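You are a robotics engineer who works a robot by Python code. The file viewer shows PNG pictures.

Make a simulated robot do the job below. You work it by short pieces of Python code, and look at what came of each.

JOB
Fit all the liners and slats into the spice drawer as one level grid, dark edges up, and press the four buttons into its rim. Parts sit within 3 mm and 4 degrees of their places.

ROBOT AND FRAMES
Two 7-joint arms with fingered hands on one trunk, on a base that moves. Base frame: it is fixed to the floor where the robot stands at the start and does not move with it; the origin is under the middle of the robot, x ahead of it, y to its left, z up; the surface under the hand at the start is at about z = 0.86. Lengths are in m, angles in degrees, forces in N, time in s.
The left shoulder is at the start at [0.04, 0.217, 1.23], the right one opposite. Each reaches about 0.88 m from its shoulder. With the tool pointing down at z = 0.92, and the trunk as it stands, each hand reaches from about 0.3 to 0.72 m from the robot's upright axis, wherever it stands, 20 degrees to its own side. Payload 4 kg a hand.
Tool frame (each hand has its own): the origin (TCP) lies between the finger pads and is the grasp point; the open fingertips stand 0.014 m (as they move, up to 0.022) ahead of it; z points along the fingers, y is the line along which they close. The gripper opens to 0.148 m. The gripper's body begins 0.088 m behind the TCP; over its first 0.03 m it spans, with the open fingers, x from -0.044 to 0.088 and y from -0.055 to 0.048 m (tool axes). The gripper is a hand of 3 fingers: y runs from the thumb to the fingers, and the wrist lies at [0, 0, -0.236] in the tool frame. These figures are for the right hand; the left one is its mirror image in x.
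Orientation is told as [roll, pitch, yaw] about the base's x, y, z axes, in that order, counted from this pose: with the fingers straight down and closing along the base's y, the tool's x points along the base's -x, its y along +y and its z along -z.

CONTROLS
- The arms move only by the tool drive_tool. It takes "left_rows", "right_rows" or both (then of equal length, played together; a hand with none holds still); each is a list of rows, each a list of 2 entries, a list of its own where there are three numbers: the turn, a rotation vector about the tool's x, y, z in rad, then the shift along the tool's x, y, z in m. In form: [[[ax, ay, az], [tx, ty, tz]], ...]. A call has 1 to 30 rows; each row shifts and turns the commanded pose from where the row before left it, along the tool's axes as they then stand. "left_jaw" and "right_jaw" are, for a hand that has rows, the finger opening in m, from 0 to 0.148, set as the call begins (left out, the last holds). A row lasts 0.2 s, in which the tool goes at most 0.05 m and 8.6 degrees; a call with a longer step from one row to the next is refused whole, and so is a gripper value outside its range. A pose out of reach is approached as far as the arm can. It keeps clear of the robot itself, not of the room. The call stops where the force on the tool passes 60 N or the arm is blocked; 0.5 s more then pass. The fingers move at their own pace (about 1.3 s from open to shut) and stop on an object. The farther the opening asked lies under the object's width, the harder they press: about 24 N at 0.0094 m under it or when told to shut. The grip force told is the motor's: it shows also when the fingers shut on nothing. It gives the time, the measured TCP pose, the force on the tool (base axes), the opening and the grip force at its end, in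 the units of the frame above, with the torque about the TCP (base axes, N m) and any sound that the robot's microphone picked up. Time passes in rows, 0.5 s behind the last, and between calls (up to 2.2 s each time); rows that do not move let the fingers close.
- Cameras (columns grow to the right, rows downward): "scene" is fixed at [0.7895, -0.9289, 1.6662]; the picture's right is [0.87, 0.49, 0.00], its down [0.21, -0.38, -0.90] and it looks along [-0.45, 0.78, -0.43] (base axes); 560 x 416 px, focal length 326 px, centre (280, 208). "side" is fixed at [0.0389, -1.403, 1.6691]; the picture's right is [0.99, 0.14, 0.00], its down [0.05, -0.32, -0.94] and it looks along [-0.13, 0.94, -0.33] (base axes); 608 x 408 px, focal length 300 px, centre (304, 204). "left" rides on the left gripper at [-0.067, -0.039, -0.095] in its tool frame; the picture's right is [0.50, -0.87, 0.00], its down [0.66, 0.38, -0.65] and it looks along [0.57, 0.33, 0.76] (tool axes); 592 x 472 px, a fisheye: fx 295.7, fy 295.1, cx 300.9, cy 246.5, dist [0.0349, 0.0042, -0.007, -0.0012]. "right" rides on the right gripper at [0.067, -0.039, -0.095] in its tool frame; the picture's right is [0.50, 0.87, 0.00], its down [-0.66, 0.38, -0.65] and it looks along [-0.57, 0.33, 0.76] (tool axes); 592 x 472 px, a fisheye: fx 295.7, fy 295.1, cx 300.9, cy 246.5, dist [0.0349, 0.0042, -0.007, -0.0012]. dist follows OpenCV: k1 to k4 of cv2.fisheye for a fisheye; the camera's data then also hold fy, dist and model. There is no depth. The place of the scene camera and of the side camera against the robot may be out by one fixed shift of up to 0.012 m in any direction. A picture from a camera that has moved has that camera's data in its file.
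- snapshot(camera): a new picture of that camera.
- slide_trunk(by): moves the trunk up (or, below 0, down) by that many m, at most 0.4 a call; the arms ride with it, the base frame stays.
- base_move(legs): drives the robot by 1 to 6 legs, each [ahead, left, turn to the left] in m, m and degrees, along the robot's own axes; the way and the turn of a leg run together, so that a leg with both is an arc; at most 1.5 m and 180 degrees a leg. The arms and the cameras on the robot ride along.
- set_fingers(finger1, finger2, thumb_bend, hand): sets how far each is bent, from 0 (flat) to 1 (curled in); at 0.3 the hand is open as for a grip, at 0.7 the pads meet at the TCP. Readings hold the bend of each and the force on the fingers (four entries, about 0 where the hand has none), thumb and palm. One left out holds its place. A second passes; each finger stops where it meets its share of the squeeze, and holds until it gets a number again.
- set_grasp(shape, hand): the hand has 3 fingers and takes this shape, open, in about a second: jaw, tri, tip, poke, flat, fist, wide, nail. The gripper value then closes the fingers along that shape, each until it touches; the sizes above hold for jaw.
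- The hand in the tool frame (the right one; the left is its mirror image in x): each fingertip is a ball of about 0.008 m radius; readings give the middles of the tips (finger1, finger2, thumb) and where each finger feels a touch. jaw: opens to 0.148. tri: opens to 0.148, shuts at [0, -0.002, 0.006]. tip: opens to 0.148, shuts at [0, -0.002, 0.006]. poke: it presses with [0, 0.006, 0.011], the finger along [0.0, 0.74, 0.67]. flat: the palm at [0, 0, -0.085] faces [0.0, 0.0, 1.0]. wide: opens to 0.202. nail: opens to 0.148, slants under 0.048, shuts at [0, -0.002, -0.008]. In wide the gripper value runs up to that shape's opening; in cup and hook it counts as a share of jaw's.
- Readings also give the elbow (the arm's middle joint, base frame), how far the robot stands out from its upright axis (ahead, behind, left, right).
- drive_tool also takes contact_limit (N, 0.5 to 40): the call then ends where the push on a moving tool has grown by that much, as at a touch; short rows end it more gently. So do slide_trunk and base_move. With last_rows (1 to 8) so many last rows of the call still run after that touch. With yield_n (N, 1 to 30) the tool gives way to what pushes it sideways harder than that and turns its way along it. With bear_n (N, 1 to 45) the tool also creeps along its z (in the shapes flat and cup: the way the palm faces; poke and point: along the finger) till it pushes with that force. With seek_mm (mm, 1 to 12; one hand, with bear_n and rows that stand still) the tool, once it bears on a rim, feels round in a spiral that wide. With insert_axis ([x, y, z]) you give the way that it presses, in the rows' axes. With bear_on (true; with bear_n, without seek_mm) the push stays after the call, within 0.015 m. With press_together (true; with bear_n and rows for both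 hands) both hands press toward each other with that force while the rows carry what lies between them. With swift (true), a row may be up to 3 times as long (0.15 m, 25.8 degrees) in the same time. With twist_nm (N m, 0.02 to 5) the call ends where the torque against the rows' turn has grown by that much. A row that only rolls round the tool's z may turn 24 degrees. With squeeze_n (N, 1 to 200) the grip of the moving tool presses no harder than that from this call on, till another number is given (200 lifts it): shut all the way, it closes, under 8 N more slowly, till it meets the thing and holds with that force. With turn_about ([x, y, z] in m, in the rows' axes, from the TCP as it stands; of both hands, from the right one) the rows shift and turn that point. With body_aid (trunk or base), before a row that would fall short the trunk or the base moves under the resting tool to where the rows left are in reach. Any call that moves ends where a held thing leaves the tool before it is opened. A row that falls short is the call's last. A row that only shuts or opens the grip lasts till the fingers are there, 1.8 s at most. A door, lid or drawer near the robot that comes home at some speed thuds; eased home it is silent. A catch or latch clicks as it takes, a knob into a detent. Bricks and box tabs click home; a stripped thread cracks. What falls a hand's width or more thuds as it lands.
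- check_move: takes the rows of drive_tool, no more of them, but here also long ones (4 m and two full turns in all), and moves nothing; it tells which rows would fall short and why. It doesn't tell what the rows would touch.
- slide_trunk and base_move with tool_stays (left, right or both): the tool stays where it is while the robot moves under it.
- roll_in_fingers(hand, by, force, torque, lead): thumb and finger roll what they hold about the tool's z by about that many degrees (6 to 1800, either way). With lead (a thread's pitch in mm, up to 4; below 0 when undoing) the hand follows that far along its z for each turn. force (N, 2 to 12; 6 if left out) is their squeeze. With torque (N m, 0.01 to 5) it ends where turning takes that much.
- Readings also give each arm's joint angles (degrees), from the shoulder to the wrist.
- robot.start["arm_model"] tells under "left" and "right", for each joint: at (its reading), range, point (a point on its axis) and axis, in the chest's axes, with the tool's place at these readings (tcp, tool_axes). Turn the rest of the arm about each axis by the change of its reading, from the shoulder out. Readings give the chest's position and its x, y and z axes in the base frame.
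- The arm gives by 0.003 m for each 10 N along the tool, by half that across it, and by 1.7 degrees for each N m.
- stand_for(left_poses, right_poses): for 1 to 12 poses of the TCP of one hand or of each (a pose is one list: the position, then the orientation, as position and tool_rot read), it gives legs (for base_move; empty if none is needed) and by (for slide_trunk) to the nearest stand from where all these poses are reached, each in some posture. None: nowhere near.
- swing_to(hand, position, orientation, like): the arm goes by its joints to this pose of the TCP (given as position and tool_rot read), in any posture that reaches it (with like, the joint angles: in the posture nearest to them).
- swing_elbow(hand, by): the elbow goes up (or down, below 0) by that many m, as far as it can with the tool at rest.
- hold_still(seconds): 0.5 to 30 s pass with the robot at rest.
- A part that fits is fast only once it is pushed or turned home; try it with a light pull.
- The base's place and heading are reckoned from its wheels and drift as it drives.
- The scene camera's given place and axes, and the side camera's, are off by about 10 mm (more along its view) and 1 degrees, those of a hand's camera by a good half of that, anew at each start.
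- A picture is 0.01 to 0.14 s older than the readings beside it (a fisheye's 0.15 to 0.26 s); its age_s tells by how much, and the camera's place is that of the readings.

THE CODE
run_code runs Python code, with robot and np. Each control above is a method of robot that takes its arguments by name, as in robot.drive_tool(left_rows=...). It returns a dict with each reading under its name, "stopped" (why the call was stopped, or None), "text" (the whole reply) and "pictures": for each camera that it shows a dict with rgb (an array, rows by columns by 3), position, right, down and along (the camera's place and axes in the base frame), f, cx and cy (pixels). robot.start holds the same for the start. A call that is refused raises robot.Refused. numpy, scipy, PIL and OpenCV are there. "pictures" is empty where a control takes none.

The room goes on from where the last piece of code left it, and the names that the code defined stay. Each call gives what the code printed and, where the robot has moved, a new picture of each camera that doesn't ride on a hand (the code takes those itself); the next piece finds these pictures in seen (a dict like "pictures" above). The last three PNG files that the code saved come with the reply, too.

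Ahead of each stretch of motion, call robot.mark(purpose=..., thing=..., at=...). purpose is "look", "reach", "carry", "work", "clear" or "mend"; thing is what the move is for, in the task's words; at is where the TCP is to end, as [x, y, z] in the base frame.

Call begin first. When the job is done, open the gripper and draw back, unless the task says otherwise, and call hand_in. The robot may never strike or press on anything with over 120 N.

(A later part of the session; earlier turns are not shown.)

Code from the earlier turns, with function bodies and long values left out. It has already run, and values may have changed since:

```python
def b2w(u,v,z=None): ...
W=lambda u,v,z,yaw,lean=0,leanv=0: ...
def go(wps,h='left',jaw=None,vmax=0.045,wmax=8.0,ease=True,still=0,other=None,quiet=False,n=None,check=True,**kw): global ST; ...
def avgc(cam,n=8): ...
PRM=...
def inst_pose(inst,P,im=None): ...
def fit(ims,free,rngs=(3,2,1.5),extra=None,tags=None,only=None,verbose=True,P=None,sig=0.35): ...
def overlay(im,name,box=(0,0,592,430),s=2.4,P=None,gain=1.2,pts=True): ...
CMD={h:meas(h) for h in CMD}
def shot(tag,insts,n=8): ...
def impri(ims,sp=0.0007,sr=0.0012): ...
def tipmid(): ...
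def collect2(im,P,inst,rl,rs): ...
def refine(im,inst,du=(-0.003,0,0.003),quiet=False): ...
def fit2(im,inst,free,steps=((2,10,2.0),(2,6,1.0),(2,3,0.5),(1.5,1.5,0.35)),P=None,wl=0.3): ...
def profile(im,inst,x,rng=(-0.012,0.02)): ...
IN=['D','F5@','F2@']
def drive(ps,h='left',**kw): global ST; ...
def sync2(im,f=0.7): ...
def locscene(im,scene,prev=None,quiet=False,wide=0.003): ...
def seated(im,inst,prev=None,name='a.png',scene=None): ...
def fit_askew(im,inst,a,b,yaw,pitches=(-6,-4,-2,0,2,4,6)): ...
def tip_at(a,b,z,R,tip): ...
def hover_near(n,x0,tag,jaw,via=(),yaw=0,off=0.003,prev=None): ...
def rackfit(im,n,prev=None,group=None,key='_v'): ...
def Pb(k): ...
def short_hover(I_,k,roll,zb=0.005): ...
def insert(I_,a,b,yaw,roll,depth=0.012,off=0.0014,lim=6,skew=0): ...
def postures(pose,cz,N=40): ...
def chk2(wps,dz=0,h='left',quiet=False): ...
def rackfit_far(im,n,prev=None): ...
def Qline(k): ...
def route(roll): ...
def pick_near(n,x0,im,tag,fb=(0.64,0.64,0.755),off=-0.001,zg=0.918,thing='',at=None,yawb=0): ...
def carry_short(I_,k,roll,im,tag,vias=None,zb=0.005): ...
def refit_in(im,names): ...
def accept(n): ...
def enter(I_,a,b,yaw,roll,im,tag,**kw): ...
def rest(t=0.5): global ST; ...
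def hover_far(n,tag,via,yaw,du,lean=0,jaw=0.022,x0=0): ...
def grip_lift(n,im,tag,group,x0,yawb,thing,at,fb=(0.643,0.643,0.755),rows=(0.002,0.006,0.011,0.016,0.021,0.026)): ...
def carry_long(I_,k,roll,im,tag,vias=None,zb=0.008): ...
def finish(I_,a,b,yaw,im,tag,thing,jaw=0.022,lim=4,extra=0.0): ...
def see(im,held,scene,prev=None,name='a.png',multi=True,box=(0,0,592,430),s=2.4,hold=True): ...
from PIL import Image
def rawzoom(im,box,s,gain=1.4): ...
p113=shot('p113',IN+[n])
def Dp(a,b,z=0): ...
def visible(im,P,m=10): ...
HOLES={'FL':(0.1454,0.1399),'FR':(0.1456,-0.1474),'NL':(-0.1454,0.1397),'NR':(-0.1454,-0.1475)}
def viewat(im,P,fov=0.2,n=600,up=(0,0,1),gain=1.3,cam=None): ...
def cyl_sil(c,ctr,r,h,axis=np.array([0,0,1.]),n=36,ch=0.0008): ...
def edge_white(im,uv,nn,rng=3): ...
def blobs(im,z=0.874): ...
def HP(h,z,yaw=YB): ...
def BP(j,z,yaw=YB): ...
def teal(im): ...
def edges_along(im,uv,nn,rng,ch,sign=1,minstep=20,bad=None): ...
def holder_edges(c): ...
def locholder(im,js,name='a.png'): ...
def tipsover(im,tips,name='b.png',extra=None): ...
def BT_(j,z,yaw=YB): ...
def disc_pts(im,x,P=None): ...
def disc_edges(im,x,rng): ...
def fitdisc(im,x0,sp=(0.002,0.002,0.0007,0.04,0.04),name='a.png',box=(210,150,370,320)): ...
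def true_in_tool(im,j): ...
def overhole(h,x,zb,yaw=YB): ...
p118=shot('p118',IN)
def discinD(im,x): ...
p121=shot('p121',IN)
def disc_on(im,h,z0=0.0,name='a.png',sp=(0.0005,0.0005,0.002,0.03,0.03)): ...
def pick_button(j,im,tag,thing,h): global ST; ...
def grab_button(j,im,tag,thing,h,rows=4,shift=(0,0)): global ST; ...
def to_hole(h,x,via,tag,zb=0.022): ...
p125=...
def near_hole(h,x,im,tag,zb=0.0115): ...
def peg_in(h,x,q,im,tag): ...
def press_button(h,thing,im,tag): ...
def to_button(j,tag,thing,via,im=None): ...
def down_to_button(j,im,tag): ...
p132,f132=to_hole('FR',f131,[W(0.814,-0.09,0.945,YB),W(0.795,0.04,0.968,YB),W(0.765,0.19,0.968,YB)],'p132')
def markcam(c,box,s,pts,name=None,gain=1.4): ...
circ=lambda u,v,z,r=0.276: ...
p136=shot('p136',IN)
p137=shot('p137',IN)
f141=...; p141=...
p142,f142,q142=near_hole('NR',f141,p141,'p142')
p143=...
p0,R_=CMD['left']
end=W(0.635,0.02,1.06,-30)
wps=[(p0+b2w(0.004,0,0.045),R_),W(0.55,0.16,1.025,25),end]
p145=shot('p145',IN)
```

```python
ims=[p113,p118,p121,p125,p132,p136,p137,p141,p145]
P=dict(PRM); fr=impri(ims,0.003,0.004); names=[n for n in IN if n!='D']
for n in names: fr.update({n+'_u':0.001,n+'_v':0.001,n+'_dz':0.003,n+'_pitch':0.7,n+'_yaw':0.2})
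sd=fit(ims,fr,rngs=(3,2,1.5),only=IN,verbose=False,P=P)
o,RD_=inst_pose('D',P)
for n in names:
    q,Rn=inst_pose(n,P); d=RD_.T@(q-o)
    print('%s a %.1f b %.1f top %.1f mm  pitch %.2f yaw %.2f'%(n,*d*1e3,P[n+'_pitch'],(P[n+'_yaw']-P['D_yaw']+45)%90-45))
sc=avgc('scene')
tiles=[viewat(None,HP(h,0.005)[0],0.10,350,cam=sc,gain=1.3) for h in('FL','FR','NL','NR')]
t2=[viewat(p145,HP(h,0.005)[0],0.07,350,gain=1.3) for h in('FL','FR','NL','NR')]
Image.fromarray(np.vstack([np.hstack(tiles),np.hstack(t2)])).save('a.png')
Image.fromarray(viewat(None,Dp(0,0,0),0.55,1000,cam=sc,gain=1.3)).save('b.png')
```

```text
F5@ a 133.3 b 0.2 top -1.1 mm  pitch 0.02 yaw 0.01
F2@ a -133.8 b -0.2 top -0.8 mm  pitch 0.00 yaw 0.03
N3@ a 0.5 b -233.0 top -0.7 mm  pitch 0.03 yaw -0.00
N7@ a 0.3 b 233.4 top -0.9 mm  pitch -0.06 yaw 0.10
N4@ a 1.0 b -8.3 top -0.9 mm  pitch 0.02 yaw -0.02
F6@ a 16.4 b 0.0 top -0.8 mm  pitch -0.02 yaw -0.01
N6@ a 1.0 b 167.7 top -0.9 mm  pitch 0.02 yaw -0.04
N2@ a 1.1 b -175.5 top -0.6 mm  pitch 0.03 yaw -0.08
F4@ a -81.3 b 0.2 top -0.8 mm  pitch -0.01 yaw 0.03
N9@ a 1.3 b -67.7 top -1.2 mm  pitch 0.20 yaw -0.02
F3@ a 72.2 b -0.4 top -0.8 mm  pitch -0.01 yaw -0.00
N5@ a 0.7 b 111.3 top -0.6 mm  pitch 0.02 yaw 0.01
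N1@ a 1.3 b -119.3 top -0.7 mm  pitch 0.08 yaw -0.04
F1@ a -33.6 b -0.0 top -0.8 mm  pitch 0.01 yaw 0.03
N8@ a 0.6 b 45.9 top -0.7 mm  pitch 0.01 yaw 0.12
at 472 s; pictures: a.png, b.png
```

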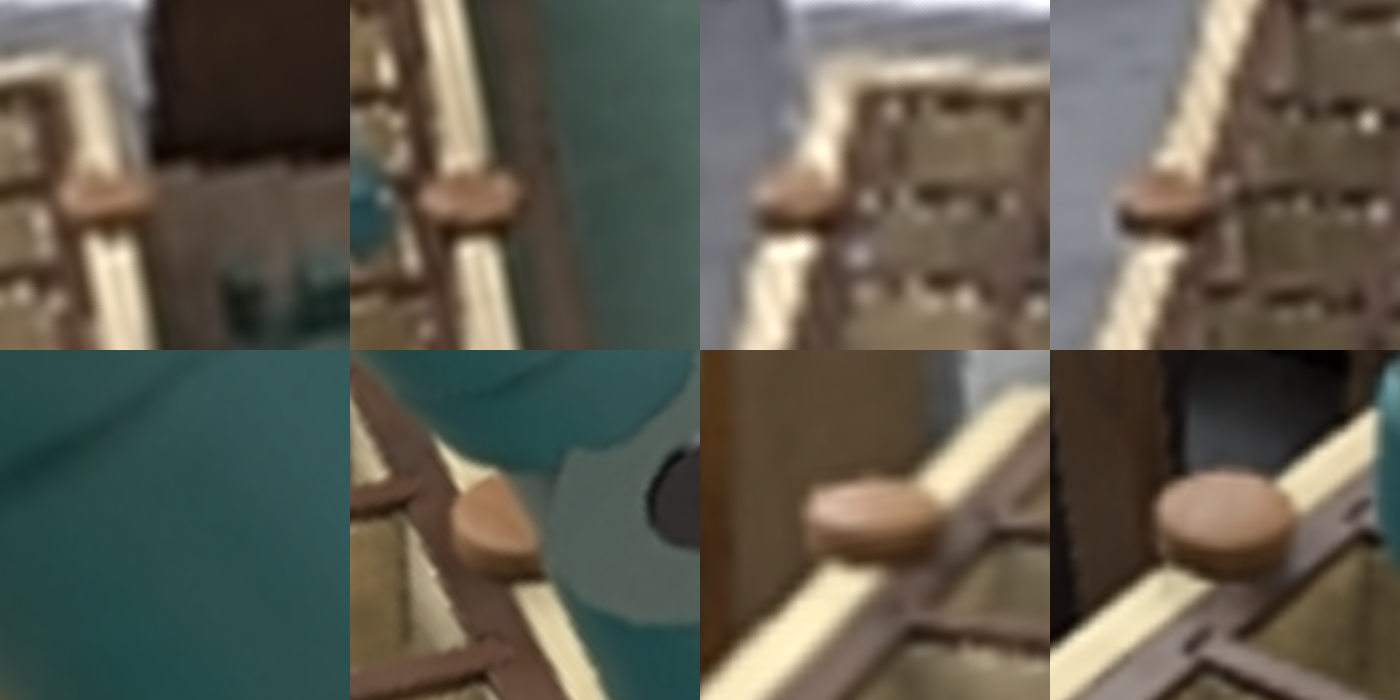

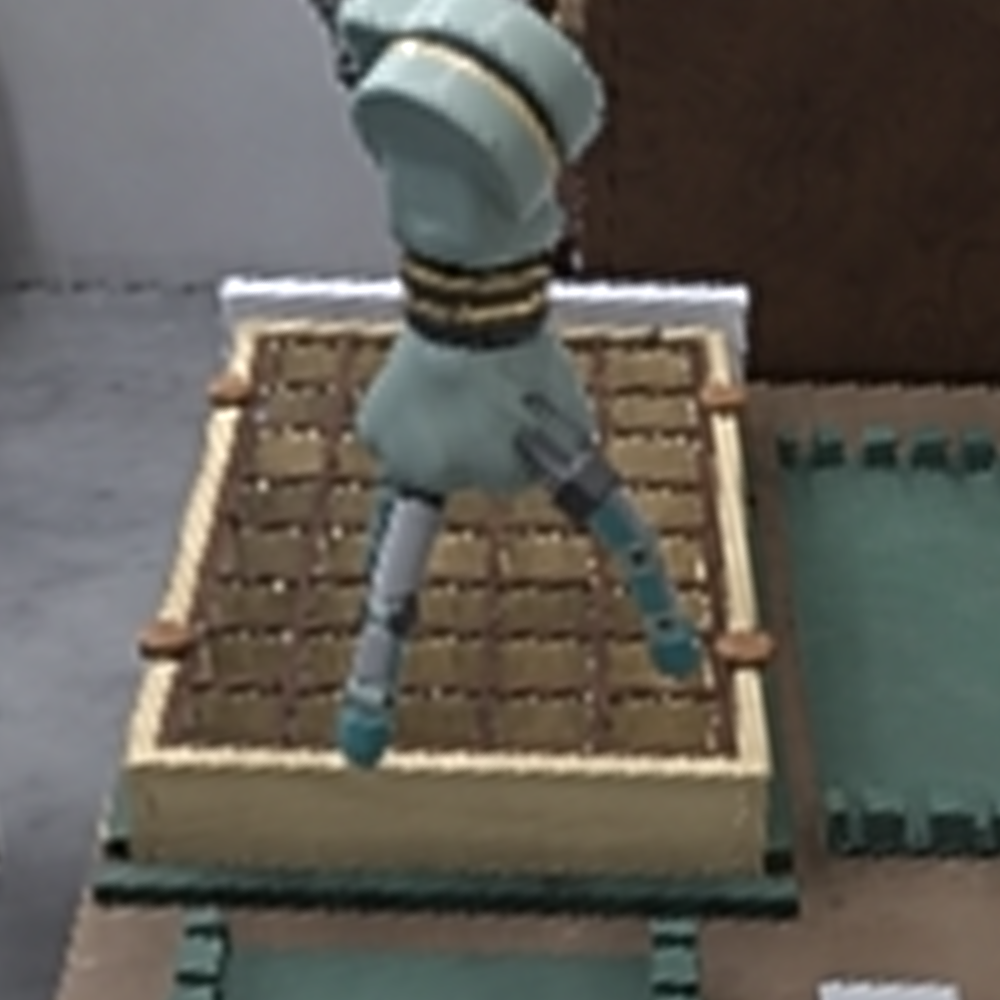

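Request:
hand_in()

```text
Handed in.
```

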